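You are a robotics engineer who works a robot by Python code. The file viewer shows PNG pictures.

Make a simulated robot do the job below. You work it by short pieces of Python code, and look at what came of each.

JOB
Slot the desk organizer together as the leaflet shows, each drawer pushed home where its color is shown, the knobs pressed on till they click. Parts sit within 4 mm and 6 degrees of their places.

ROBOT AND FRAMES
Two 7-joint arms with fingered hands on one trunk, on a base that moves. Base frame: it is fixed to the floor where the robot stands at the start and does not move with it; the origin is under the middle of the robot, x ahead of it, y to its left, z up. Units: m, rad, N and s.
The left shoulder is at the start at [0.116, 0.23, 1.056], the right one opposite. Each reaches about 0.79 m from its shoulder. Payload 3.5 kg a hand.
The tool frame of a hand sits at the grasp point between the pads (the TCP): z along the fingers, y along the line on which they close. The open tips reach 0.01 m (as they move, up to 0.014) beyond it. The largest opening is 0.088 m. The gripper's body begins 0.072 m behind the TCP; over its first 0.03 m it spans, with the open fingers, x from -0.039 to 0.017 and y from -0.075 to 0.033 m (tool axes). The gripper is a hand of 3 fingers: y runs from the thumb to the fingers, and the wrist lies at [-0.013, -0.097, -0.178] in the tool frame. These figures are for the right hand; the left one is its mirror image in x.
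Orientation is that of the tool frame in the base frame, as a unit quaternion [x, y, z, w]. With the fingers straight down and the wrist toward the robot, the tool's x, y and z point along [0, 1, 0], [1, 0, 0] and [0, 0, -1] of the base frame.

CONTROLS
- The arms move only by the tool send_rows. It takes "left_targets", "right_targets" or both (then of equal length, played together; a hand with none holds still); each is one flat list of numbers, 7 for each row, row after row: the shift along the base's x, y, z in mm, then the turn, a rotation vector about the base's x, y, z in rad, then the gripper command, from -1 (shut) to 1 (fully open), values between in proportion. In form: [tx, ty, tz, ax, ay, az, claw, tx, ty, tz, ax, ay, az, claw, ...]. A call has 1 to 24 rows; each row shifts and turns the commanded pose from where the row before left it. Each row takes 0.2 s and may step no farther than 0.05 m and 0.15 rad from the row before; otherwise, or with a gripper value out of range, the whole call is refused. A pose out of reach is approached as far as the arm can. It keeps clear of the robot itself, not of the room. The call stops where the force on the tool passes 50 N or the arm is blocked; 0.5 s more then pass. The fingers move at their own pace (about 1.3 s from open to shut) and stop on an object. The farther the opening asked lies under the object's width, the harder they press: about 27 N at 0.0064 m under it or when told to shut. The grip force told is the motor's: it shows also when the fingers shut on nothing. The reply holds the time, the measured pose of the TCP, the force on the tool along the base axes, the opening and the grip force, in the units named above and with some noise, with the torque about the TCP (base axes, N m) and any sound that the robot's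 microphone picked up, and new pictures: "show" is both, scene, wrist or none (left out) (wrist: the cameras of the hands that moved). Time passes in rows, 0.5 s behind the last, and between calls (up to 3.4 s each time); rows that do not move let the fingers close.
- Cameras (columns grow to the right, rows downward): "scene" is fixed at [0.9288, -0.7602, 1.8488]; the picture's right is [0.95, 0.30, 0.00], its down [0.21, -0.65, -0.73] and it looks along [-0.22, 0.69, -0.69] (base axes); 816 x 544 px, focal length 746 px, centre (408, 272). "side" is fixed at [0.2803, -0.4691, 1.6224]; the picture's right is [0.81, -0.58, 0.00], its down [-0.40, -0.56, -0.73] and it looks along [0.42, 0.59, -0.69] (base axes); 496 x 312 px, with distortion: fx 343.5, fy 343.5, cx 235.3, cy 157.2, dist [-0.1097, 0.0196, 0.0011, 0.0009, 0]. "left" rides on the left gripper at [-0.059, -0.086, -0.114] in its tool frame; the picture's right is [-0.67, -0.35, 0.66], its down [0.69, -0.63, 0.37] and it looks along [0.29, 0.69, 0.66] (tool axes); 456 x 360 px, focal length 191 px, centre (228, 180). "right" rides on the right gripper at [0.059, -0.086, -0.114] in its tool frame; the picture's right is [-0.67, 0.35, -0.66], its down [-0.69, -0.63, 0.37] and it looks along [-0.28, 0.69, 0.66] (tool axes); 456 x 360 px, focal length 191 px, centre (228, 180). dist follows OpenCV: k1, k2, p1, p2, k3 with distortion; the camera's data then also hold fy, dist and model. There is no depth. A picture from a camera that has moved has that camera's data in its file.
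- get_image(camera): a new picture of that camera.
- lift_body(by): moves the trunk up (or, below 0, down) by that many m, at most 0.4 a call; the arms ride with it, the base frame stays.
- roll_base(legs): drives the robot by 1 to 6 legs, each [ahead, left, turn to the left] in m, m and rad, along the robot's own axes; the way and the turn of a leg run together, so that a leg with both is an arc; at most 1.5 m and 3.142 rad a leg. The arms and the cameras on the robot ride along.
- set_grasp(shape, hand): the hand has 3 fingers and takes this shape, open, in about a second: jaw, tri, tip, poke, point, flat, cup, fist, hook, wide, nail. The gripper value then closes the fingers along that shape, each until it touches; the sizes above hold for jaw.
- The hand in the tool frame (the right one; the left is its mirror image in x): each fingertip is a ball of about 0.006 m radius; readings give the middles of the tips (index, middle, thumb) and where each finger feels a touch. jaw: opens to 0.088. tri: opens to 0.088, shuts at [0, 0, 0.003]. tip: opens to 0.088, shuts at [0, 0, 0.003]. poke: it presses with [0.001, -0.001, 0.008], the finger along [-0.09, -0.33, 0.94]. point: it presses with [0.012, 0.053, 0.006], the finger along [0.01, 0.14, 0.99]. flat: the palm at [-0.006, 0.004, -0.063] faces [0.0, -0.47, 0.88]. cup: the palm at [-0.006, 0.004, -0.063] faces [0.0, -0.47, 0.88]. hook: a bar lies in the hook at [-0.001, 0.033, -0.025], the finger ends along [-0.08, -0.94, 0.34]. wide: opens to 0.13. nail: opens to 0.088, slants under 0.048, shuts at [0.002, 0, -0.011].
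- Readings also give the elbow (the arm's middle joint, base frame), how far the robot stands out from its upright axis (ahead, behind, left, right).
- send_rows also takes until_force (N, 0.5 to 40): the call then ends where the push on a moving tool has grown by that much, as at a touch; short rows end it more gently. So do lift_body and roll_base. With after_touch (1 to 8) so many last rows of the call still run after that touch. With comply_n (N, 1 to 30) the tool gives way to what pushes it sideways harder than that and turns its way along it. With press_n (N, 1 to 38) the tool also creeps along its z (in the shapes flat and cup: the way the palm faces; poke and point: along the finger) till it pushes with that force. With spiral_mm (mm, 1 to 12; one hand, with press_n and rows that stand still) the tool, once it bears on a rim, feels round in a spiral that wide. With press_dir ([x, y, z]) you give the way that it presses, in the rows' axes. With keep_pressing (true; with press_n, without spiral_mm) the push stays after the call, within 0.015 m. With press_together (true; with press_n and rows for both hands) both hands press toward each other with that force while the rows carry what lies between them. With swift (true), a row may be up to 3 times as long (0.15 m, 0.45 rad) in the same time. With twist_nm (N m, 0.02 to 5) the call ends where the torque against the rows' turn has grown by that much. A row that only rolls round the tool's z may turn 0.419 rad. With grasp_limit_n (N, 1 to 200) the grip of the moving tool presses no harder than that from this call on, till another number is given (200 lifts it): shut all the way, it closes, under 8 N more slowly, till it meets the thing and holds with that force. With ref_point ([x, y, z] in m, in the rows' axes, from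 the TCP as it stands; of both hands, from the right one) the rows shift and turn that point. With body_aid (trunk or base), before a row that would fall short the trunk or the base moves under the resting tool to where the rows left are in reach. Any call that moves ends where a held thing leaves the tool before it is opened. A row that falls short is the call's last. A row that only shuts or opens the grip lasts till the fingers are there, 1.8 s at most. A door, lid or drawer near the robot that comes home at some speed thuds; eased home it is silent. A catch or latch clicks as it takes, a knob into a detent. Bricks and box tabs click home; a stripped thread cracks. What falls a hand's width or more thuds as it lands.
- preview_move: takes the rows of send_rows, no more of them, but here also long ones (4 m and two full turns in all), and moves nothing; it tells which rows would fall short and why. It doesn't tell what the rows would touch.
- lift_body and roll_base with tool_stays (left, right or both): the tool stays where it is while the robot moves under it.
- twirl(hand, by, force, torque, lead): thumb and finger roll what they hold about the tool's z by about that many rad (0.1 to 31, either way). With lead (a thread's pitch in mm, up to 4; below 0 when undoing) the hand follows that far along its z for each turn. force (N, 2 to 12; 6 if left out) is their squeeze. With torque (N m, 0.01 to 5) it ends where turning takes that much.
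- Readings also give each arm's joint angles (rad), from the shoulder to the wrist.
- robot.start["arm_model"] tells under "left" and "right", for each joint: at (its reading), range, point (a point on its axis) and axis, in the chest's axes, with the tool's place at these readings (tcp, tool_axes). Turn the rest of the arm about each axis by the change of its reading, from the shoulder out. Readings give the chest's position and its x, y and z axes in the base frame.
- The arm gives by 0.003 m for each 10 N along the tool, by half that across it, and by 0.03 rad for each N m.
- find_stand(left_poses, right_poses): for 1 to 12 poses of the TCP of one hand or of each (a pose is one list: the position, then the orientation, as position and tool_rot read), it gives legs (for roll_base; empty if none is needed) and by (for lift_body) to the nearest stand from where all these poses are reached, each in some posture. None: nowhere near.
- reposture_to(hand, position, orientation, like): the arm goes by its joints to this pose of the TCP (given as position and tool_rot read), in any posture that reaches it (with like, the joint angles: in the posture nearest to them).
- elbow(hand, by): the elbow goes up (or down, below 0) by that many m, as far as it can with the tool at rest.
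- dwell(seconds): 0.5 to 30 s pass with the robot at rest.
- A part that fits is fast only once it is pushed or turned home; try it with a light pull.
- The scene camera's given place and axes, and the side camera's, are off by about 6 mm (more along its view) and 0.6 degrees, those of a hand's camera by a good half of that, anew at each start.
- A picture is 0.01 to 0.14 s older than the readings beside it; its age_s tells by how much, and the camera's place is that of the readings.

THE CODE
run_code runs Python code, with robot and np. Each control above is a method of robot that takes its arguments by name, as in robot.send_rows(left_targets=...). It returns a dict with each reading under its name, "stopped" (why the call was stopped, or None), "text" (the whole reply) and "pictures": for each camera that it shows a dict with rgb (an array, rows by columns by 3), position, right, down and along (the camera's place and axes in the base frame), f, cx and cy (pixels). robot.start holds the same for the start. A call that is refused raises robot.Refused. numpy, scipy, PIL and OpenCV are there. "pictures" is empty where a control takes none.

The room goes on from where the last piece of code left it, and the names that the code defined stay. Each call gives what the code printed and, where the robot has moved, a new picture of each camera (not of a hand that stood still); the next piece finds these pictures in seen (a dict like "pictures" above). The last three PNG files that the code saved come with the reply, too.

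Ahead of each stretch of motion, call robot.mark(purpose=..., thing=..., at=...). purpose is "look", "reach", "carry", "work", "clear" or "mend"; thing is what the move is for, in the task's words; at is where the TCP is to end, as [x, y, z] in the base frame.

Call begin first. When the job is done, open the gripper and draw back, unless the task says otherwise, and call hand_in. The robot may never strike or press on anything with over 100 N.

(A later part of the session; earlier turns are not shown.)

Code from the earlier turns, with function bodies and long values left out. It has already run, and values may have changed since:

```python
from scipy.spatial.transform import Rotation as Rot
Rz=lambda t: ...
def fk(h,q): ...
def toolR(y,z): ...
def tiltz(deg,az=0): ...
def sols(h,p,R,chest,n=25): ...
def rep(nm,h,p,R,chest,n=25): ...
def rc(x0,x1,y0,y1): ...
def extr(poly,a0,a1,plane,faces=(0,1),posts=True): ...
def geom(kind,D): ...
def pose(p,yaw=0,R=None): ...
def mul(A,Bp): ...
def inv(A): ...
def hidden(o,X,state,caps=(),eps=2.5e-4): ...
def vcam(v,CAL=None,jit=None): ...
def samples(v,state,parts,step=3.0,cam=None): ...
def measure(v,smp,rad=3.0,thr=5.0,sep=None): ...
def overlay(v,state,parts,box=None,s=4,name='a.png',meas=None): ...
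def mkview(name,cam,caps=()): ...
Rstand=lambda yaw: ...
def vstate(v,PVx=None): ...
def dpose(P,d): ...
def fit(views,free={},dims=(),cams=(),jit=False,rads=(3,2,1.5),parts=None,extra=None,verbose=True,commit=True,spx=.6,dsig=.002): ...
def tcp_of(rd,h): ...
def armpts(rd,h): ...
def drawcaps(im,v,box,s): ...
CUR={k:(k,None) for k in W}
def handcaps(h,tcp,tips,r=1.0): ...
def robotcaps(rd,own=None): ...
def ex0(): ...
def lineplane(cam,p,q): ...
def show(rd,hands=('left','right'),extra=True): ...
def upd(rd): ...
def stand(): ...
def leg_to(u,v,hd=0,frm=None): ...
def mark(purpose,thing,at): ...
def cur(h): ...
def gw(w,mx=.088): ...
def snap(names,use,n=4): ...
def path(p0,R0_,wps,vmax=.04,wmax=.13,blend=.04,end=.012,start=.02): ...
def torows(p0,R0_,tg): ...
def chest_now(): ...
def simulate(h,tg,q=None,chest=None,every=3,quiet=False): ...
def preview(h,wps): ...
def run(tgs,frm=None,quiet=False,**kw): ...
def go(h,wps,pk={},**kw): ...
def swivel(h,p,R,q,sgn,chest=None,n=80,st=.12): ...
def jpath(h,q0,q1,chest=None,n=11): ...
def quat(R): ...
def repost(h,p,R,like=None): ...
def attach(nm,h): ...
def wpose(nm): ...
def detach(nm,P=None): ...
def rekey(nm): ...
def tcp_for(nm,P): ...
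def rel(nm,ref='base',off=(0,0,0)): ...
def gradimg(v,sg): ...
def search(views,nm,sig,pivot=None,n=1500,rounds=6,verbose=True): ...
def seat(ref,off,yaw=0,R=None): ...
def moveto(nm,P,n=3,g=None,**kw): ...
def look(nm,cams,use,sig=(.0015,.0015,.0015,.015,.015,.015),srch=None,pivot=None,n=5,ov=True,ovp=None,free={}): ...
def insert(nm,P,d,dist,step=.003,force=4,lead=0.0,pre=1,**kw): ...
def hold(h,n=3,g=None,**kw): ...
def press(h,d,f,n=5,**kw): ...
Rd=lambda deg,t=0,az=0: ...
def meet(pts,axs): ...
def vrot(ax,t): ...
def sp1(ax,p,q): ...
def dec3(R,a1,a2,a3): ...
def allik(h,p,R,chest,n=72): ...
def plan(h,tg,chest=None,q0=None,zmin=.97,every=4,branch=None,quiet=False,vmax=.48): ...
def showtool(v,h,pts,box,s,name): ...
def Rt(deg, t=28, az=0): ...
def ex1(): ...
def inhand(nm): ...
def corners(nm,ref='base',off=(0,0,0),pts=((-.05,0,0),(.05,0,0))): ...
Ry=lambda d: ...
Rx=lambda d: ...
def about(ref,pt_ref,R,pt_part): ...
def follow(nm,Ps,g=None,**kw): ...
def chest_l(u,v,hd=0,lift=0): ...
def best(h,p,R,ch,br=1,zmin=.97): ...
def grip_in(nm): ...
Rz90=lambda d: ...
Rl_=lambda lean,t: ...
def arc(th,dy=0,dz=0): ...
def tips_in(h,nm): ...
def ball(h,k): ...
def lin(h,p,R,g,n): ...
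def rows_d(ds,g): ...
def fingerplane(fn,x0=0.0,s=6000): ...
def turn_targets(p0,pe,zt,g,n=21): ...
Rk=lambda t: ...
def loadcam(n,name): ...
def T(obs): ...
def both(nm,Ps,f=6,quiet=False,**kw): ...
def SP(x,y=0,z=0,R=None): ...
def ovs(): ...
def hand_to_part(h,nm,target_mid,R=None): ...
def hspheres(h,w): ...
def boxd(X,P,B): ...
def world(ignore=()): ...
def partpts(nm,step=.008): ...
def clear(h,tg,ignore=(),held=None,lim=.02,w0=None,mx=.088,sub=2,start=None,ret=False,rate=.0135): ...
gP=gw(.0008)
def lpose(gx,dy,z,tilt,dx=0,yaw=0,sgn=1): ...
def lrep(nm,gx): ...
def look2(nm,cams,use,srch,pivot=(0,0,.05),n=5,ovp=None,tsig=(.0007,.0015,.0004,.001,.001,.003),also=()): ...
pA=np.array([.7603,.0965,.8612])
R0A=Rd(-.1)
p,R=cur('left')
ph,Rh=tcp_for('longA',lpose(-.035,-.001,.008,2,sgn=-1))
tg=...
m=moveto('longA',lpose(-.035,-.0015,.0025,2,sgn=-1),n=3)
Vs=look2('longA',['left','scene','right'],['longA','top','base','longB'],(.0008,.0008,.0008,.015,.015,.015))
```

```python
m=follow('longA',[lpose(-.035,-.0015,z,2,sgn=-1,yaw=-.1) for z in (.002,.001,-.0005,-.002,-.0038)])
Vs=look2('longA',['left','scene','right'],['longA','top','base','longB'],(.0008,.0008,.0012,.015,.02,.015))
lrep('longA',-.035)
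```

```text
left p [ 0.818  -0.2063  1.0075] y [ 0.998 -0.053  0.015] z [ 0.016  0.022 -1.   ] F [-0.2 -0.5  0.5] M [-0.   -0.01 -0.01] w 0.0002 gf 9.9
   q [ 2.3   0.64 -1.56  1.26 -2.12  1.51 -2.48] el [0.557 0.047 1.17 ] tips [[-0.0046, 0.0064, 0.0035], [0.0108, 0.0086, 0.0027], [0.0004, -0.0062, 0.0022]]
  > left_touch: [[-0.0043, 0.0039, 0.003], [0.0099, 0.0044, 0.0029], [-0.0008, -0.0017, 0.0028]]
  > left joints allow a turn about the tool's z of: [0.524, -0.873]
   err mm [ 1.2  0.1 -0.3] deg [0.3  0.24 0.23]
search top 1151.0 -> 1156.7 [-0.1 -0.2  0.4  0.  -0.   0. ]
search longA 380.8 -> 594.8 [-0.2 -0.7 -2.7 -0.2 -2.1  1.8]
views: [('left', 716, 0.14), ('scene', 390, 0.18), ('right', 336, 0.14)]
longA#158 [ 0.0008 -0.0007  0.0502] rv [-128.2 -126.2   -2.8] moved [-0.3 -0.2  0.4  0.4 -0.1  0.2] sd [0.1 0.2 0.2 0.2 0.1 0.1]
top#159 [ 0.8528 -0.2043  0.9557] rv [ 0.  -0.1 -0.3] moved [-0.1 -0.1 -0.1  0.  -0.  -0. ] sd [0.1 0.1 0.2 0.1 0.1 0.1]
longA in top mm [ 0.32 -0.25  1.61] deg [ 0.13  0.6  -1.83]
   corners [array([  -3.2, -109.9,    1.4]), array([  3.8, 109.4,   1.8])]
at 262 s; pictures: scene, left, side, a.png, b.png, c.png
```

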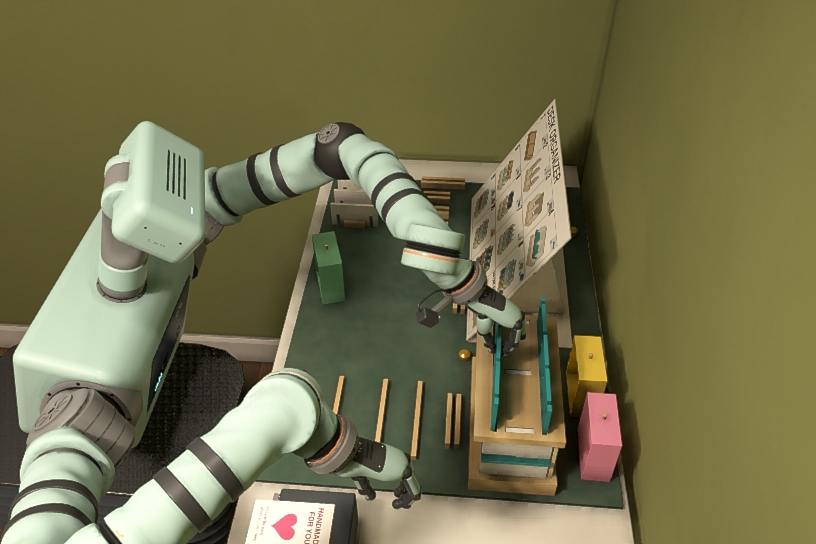

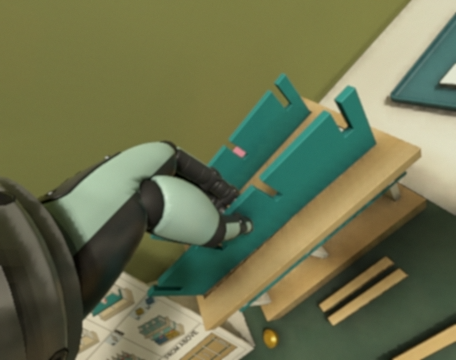

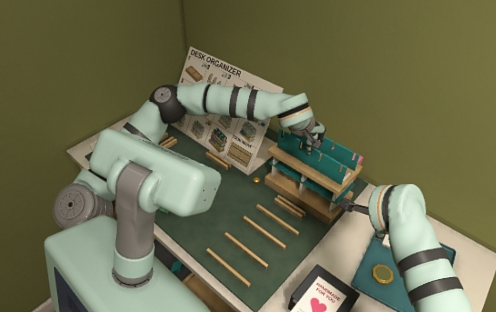

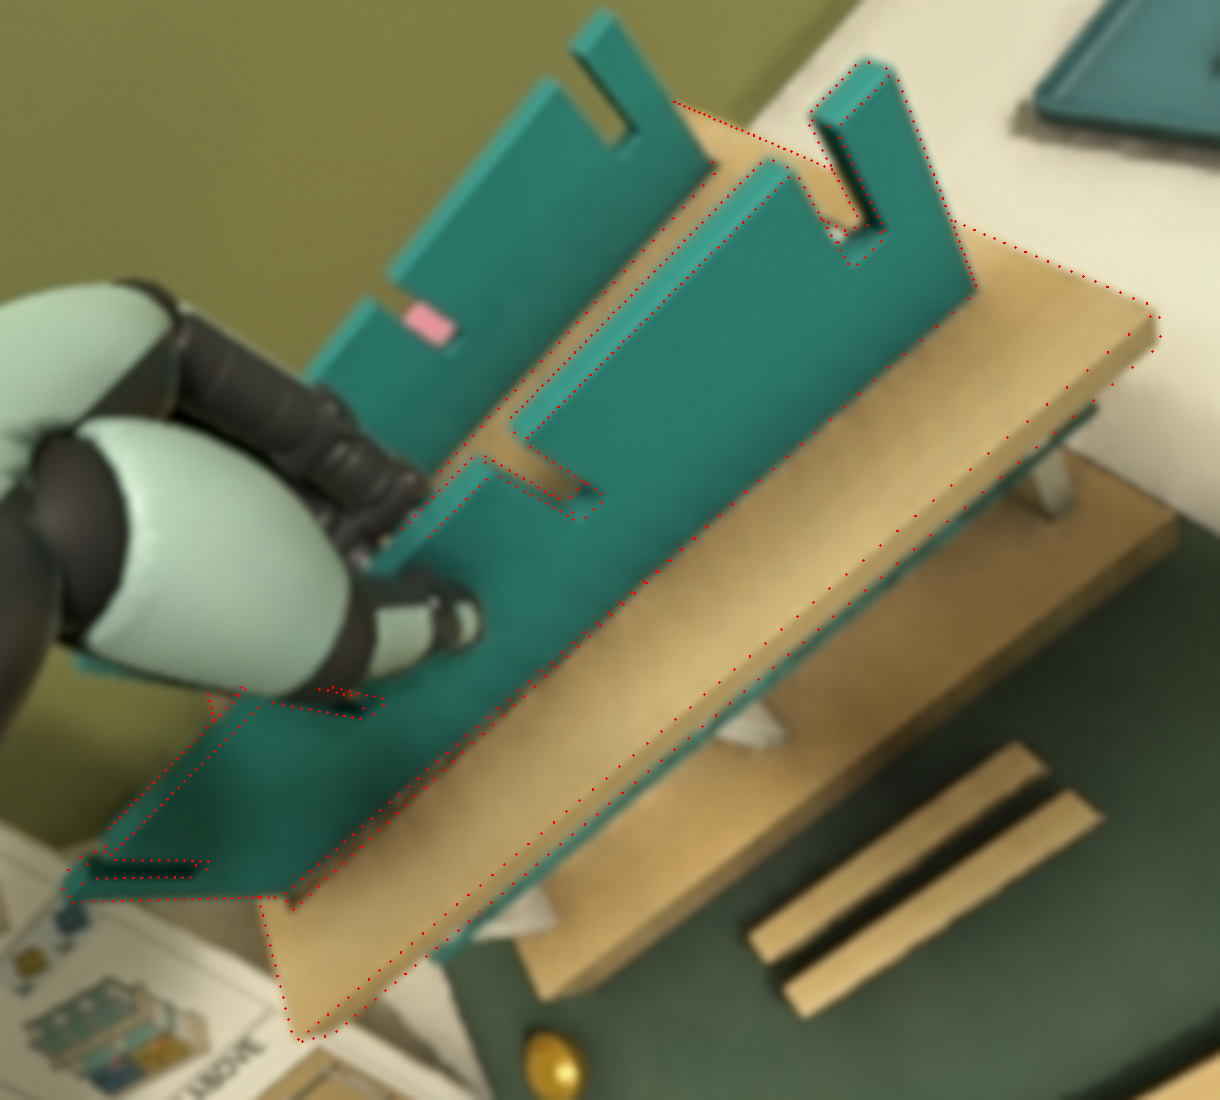

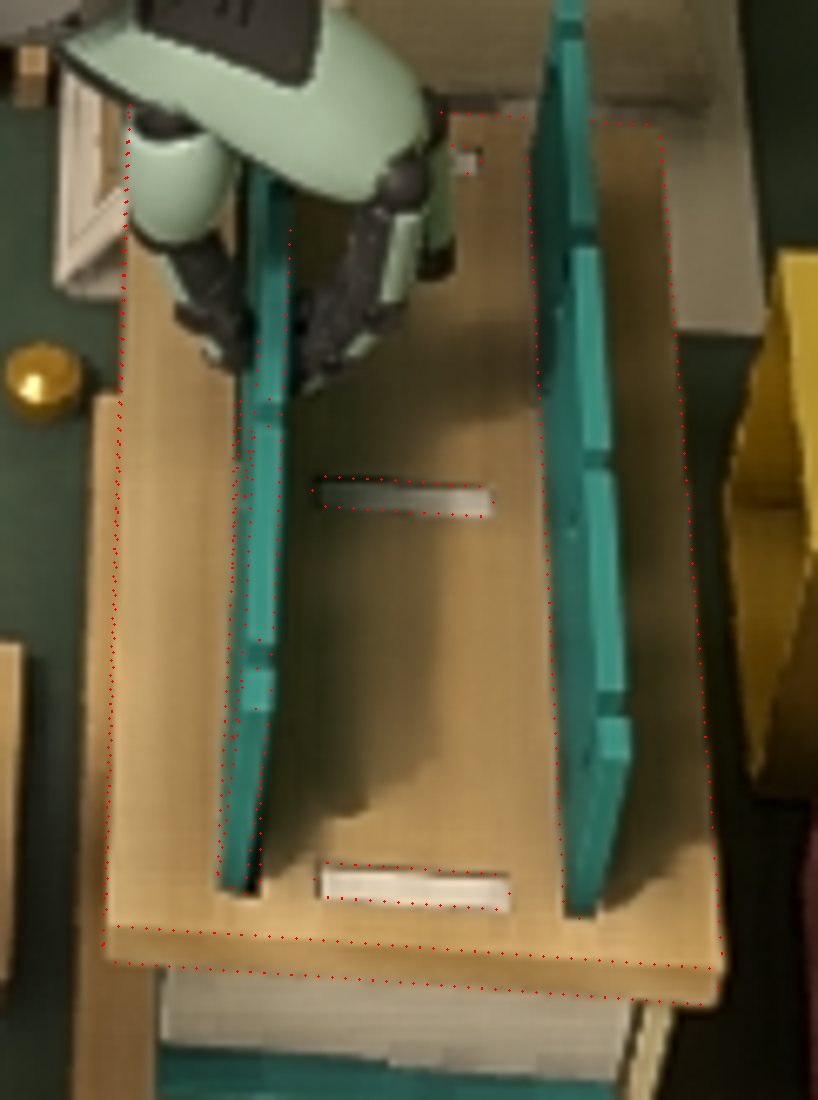

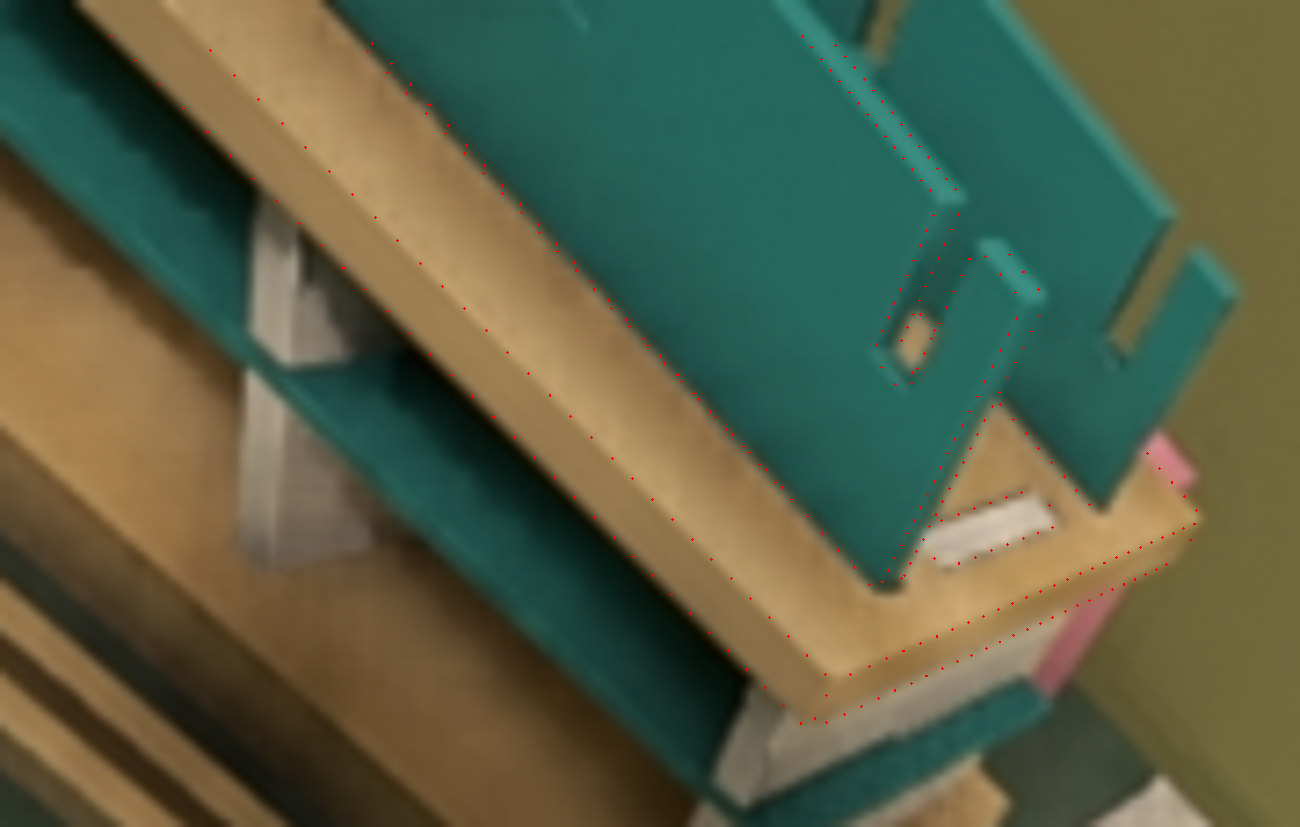

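```python
mark('mend','long divider',cur('left')[0]+[0,0,.006])
p,R=cur('left'); p1,R1=tcp_for('longA',lpose(-.035,-.0015,.0045,2,sgn=-1))
m=run({'left':[(p+[0,0,.003],R,gP),((p+p1)/2+[0,0,.002],Rot.from_rotvec(Rot.from_matrix(R1@R.T).as_rotvec()/2).as_matrix()@R,gP),(p1,R1,gP)]})
Vs=look2('longA',['left','scene','right'],['longA','top','base','longB'],(.0008,.0008,.0012,.015,.02,.015))
lrep('longA',-.035)
```

```text
left p [ 0.8165 -0.2066  1.0133] y [ 0.999 -0.025  0.029] z [ 0.03   0.052 -0.998] F [-0.2 -0.4 -1.3] M [-0.01 -0.01 -0.01] w 0.0002 gf 10.0
   q [ 2.32  0.62 -1.59  1.25 -2.13  1.54 -2.46] el [0.553 0.046 1.179] tips [[-0.0046, 0.0064, 0.0035], [0.0108, 0.0086, 0.0027], [0.0004, -0.0062, 0.0022]]
  > left_touch: [[-0.0054, 0.0038, 0.0035], [0.0101, 0.0045, 0.0027], [0.0001, -0.0021, 0.0033]]
  > left joints allow a turn about the tool's z of: [0.524, -0.873]
   err mm [-0.7 -0.3 -0.8] deg [-0.19 -0.25 -0.19]
search top 1193.4 -> 1206.0 [ 0.3  0.1 -0.3 -0.1  0.   0.1]
search longA 644.6 -> 750.1 [0.7 1.  1.3 0.5 1.  0. ]
views: [('left', 703, 0.16), ('scene', 394, 0.17), ('right', 363, 0.13)]
longA#160 [ 0.0023 -0.0001  0.0508] rv [-127.7 -125.6   -1.7] moved [-0.1 -0.  -0.8 -0.4 -0.  -0.1] sd [0.1 0.2 0.2 0.2 0.1 0.1]
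top#161 [ 0.8529 -0.2041  0.9554] rv [-0.  -0.1 -0.3] moved [-0.2  0.  -0.1 -0.  -0.  -0.1] sd [0.1 0.1 0.2 0.1 0.1 0.1]
longA in top mm [0.12 2.32 7.41] deg [ 2.9  -0.23 -0.11]
   corners [array([  -0.1, -107.3,    1.9]), array([  0.3, 111.9,  13. ])]
at 263 s; pictures: scene, left, side, a.png, b.png, c.png
```

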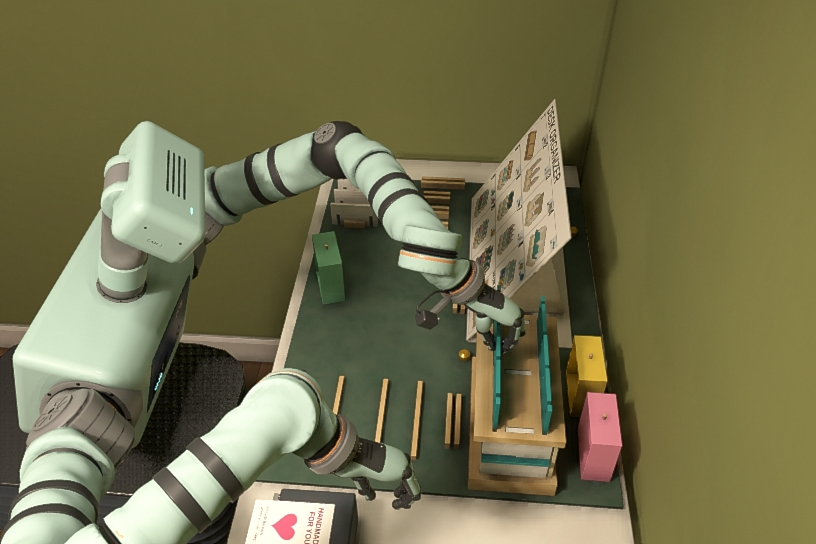

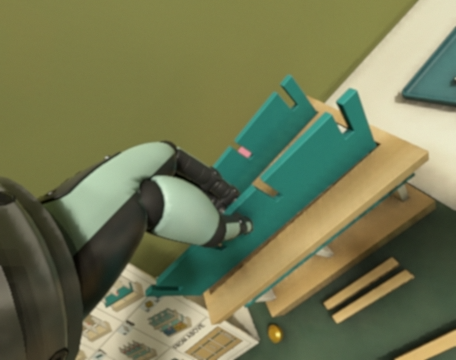

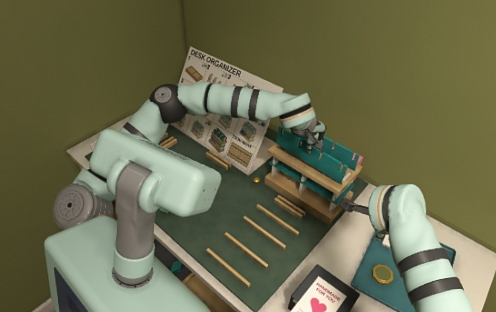

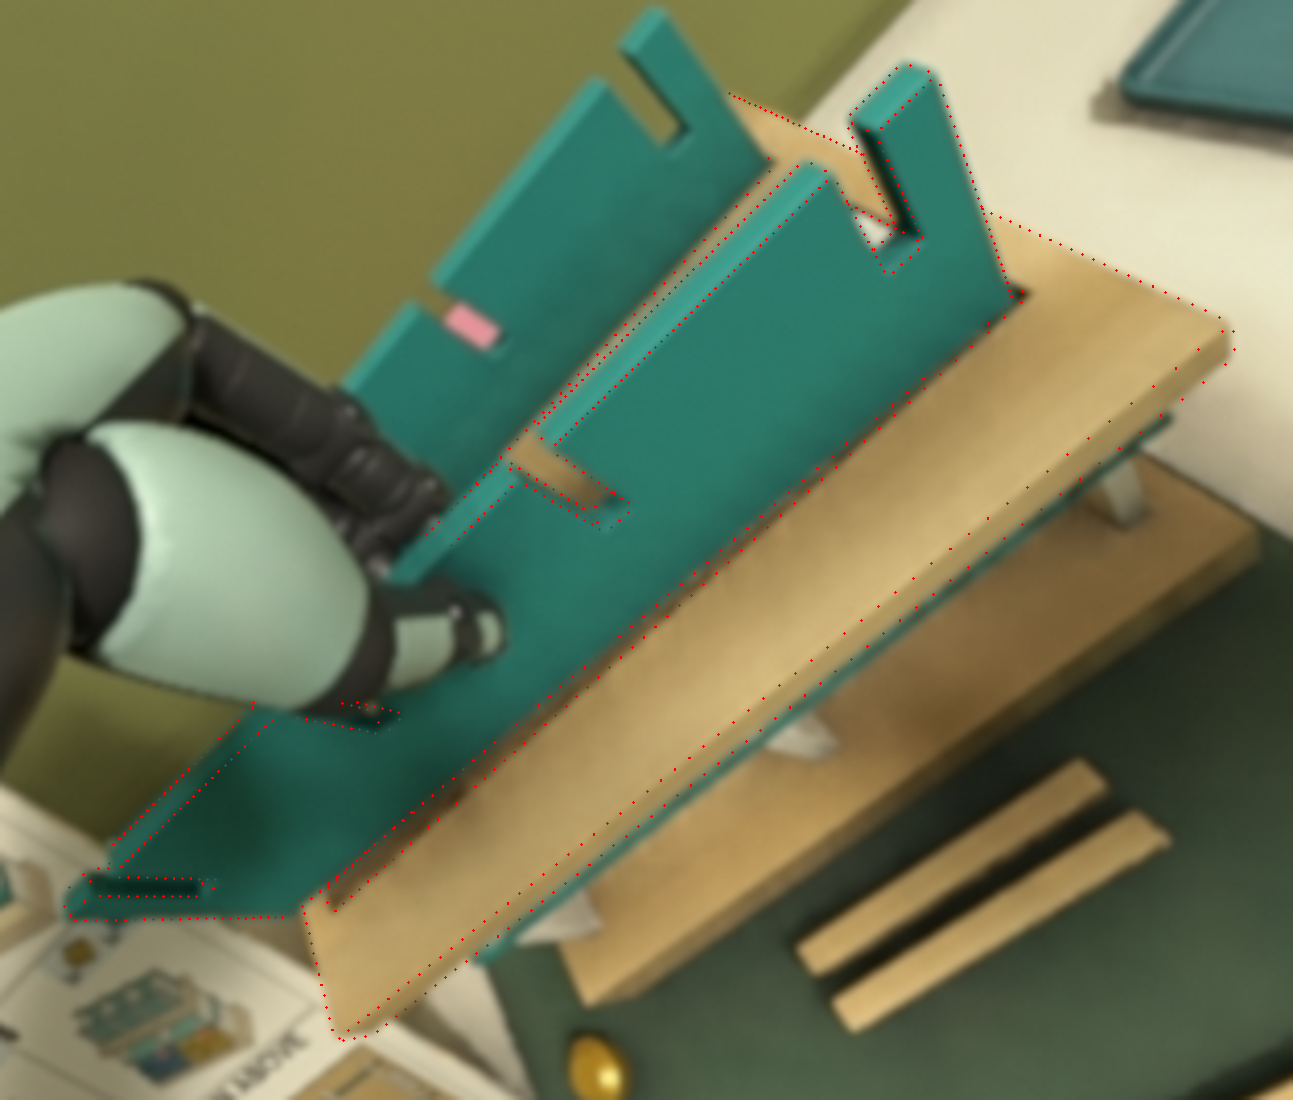

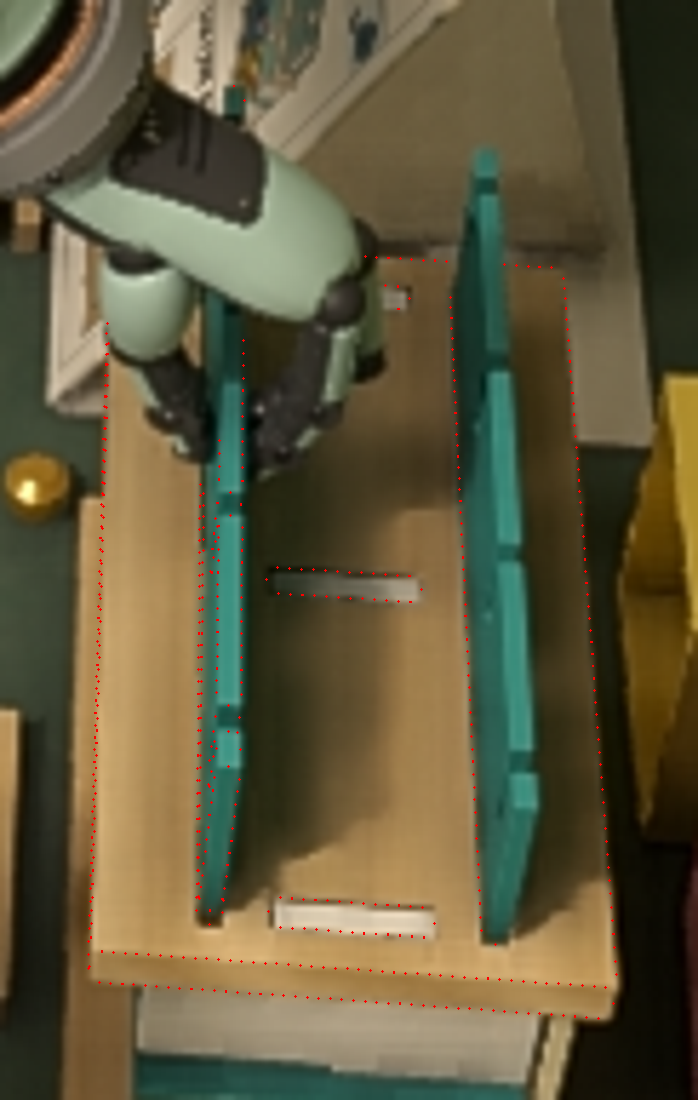

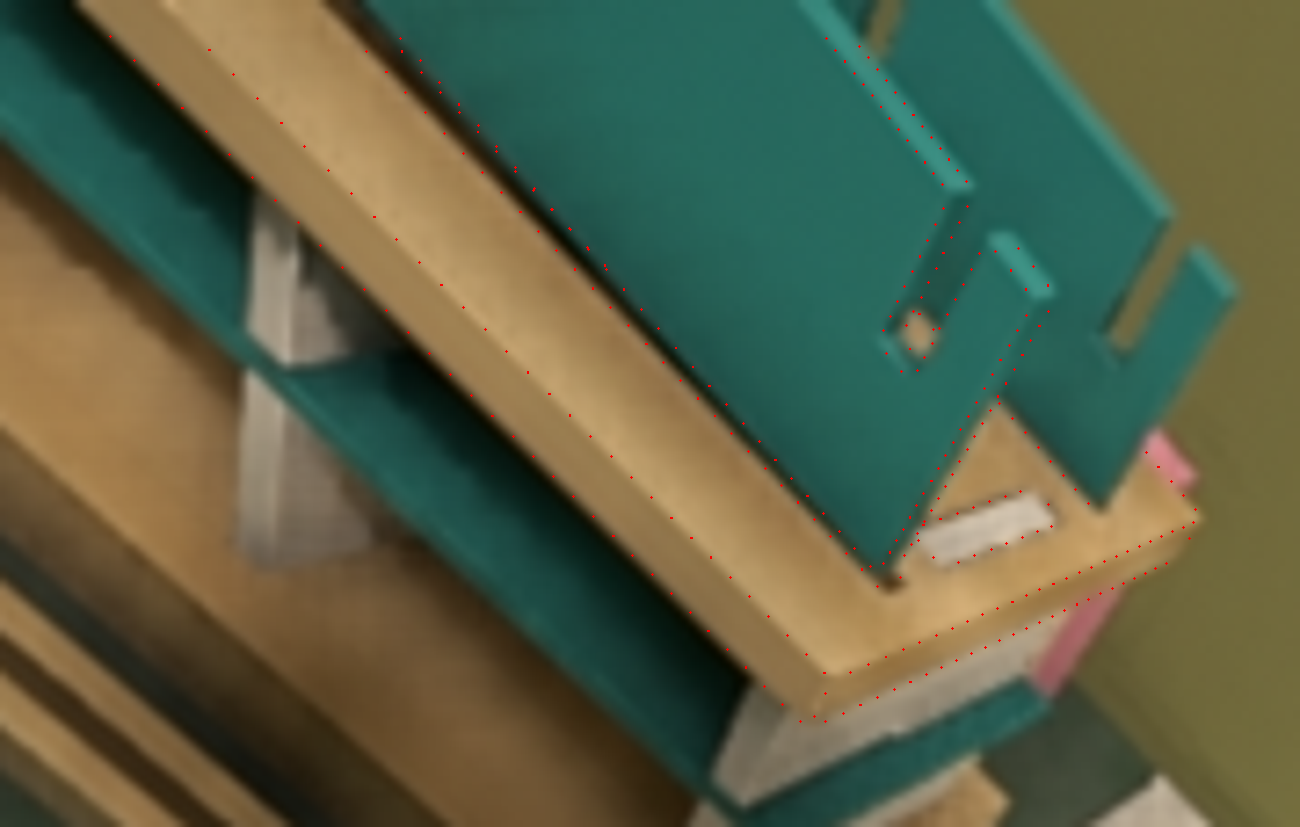

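```python
p,R=cur('left'); mark('carry','long divider',p+[0,-.001,-.014])
m=run({'left':[(p+d,R,gP) for d in ([0,0,-.0015],[0,0,-.003],[0,-.0005,-.0048],[0,-.002,-.006],[0,-.003,-.0065])]})
Vs=look2('longA',['left','scene','right'],['longA','top','base','longB'],(.0008,.0008,.0012,.015,.02,.015))
lrep('longA',-.035)
```

```text
left p [ 0.8177 -0.2077  1.0062] y [ 0.999 -0.025  0.03 ] z [ 0.031  0.05  -0.998] F [0.8 0.6 0. ] M [-0.03  0.03  0.03] w 0.0002 gf 10.1
   q [ 2.31  0.62 -1.59  1.26 -2.14  1.53 -2.45] el [0.551 0.041 1.176] tips [[-0.0046, 0.0064, 0.0035], [0.0089, 0.0079, 0.0041], [0.0004, -0.0062, 0.0022]]
  > left_touch: [[-0.0048, 0.0042, 0.0025], [0.0089, 0.0041, 0.0042], [-0.0001, -0.0021, 0.0027]]
  > left joints allow a turn about the tool's z of: [0.524, -0.873]
   err mm [ 1.2  1.9 -0.6] deg [-0.09 -0.07 -0.  ]
search top 1023.6 -> 1168.1 [ 0.5 -2.   0.3 -0.   0.  -0. ]
search longA 423.2 -> 632.0 [-0.9 -0.9  0.1 -0.7 -2.8 -0.4]
views: [('left', 676, 0.19), ('scene', 387, 0.17), ('right', 343, 0.12)]
longA#162 [-0.0008 -0.0008  0.0508] rv [127.8 124.4   3.9] moved [ 0.2 -0.4 -0.  -0.   0.  -0.2] sd [0.2 0.2 0.2 0.3 0.1 0.1]
top#163 [ 0.853  -0.2059  0.9553] rv [-0.1 -0.1 -0.3] moved [-0.4  0.3 -0.3  0.  -0.   0. ] sd [0.1 0.1 0.2 0.1 0.1 0.1]
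longA in top mm [ 0.48 -0.17  0.18] deg [ 0.06 -1.02  0.4 ]
   corners [array([   1.2, -109.9,    0.1]), array([ -0.3, 109.6,   0.3])]
at 264 s; pictures: scene, left, side, a.png, b.png, c.png
```

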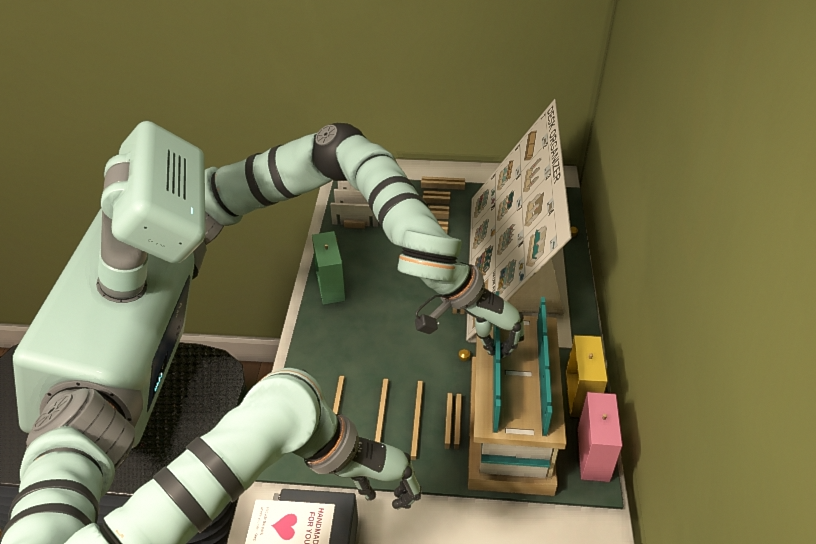

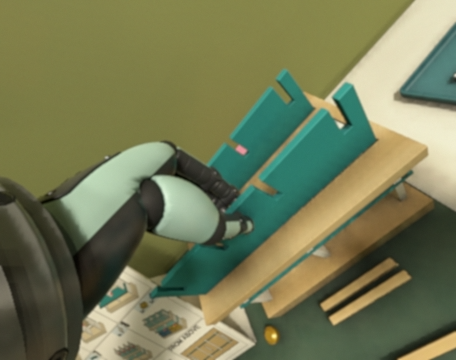

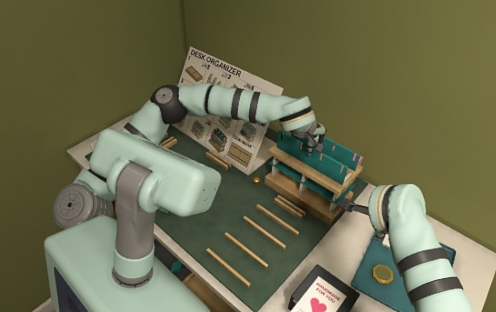

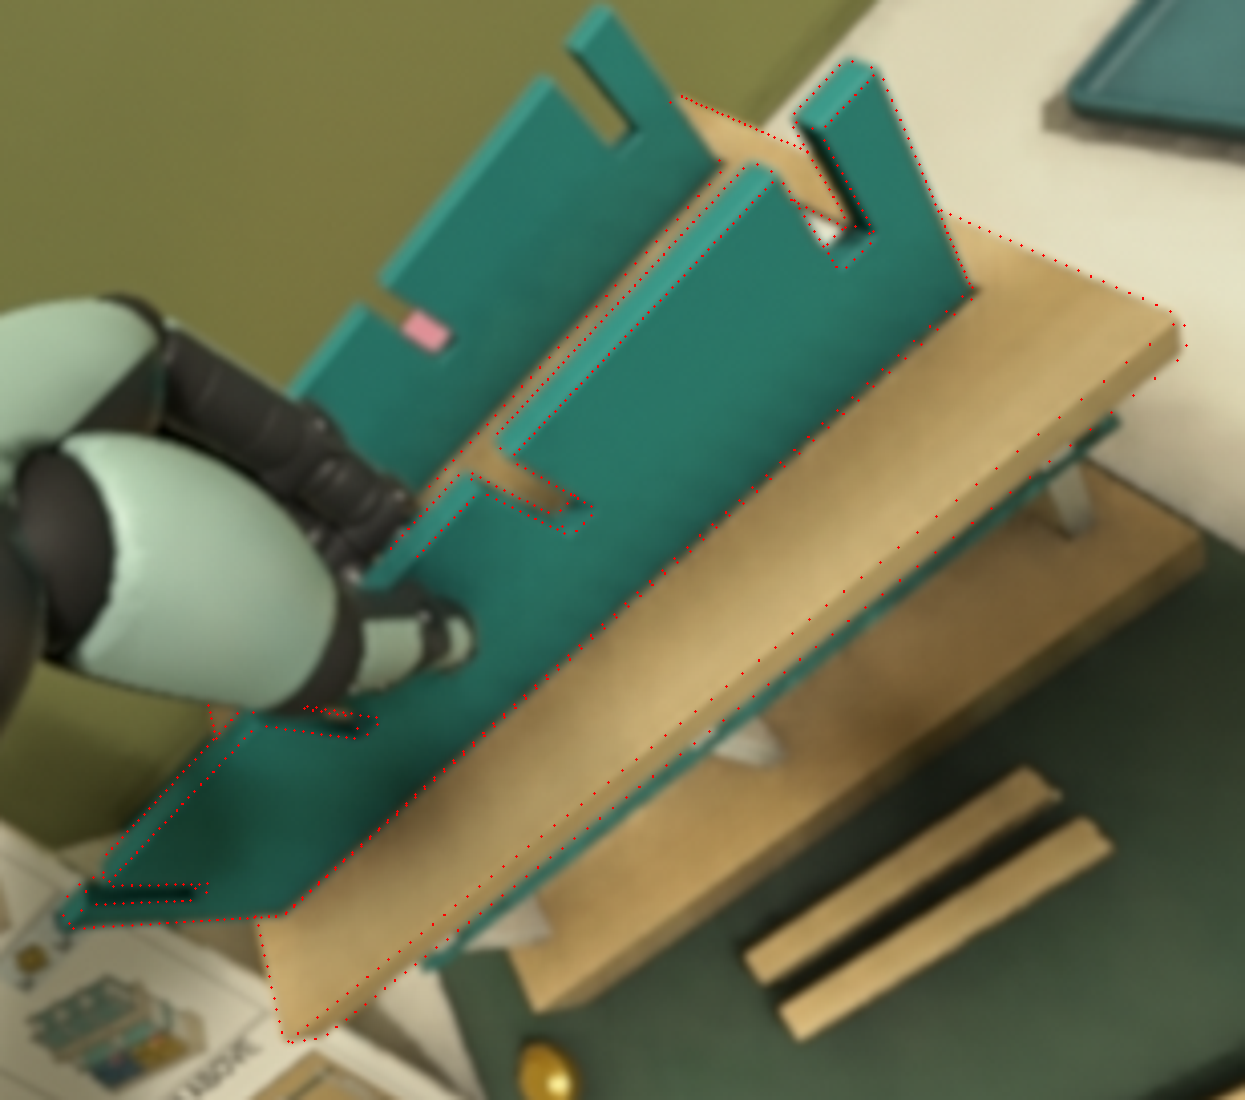

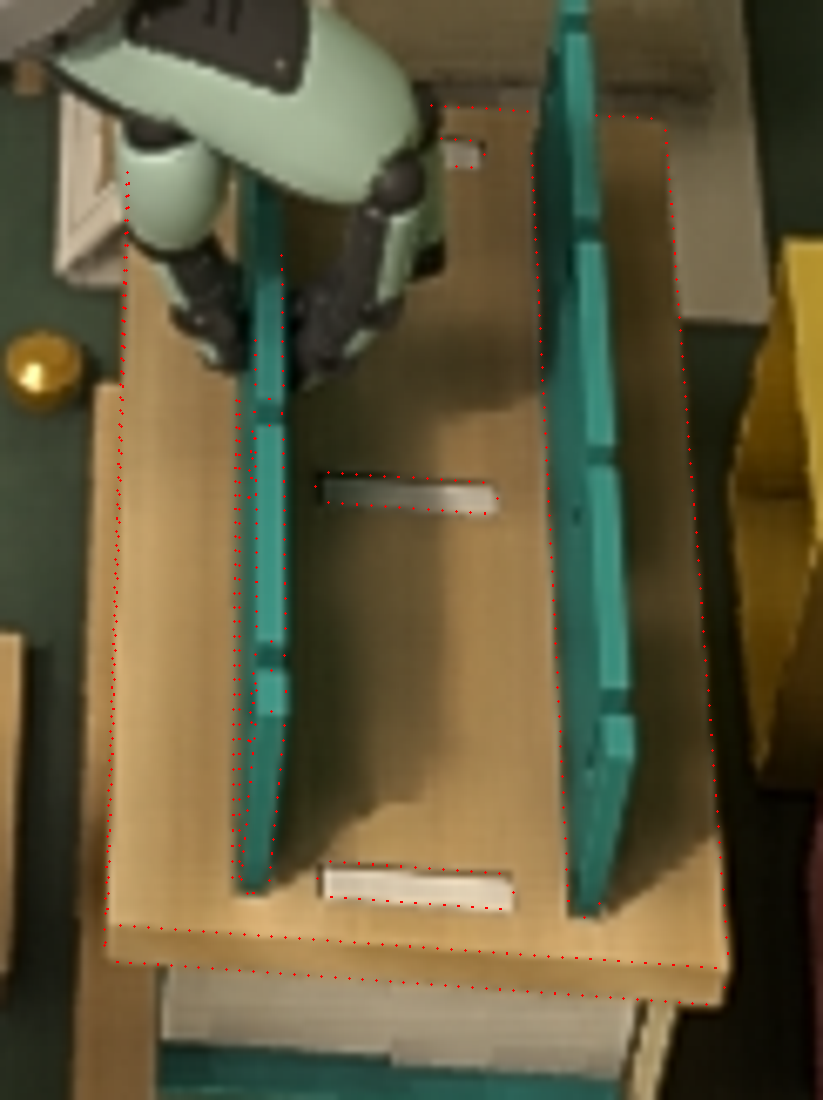

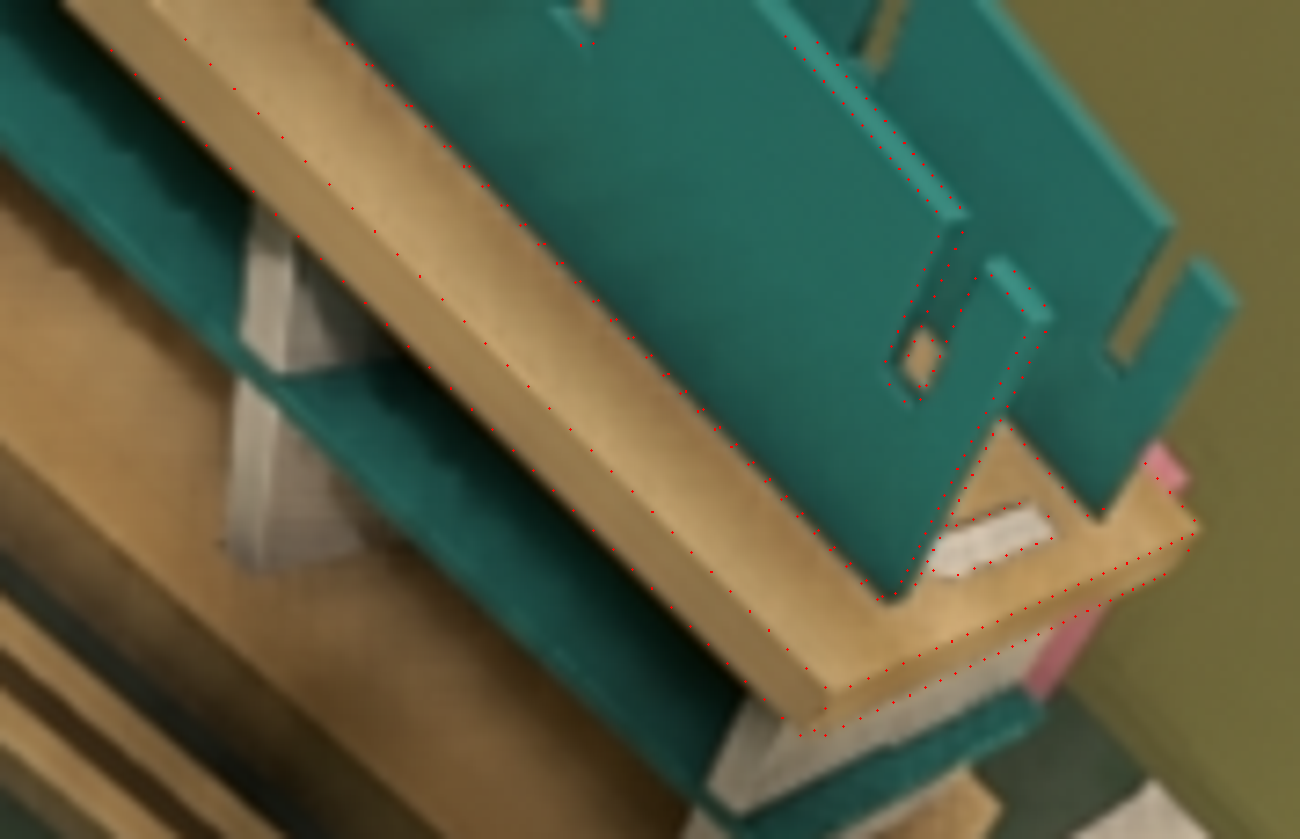

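```python
p,R=cur('left')
tg=[(p+d,Rz(np.radians(a))@R,gP) for d,a in (([-.0006,0,0],-.4),([-.0012,0,-.0008],-.7),([-.0013,0,-.002],-.7),([-.001,0,-.0035],-.6),([-.001,0,-.0055],-.6),([-.001,0,-.0075],-.6))]
m=run({'left':tg},until_force=4)
Vs=look2('longA',['left','scene','right'],['longA','top','base','longB'],(.0008,.0008,.0012,.015,.025,.015))
lrep('longA',-.035)
```

```text
left p [ 0.8153 -0.209   0.9989] y [ 0.999 -0.034  0.027] z [ 0.029  0.048 -0.998] F [ 0.1 -0.   1. ] M [-0.01  0.01  0.01] w 0.0002 gf 10.1
   q [ 2.3   0.62 -1.59  1.28 -2.15  1.52 -2.43] el [0.555 0.042 1.173] tips [[-0.0046, 0.0064, 0.0035], [0.0092, 0.0064, 0.0034], [0.0004, -0.0062, 0.0022]]
  > left_touch: [[-0.0052, 0.0046, 0.0033], [0.0093, 0.003, 0.005], [0.0011, -0.0019, 0.003]]
  > left joints allow a turn about the tool's z of: [0.524, -0.873]
   err mm [-1.4 -1.3  0.2] deg [-0.13  0.19  0.12]
search top 907.6 -> 951.0 [-0.2 -1.2 -0.1 -0.   0.   0. ]
search longA 517.9 -> 581.1 [-0.1  1.1 -0.  -0.9 -0.   0. ]
views: [('left', 700, 0.16), ('scene', 375, 0.19), ('right', 379, 0.15)]
longA#164 [-0.0003  0.0012  0.0508] rv [127.7 124.2   3.1] moved [ 0.6  0.1  0.1  0.4  0.3 -0.1] sd [0.2 0.3 0.2 0.3 0.1 0.1]
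top#165 [ 0.8528 -0.2067  0.9555] rv [-0.1 -0.1 -0.3] moved [-0.   0.3  0.2  0.  -0.  -0. ] sd [0.1 0.1 0.2 0.  0.1 0.1]
longA in top mm [ 0.11 -0.37 -7.26] deg [ 0.18 -1.38 -0.01]
   corners [array([   0.1, -110.1,   -7.6]), array([  0.1, 109.4,  -6.9])]
at 266 s; pictures: scene, left, side, a.png, b.png, c.png
```

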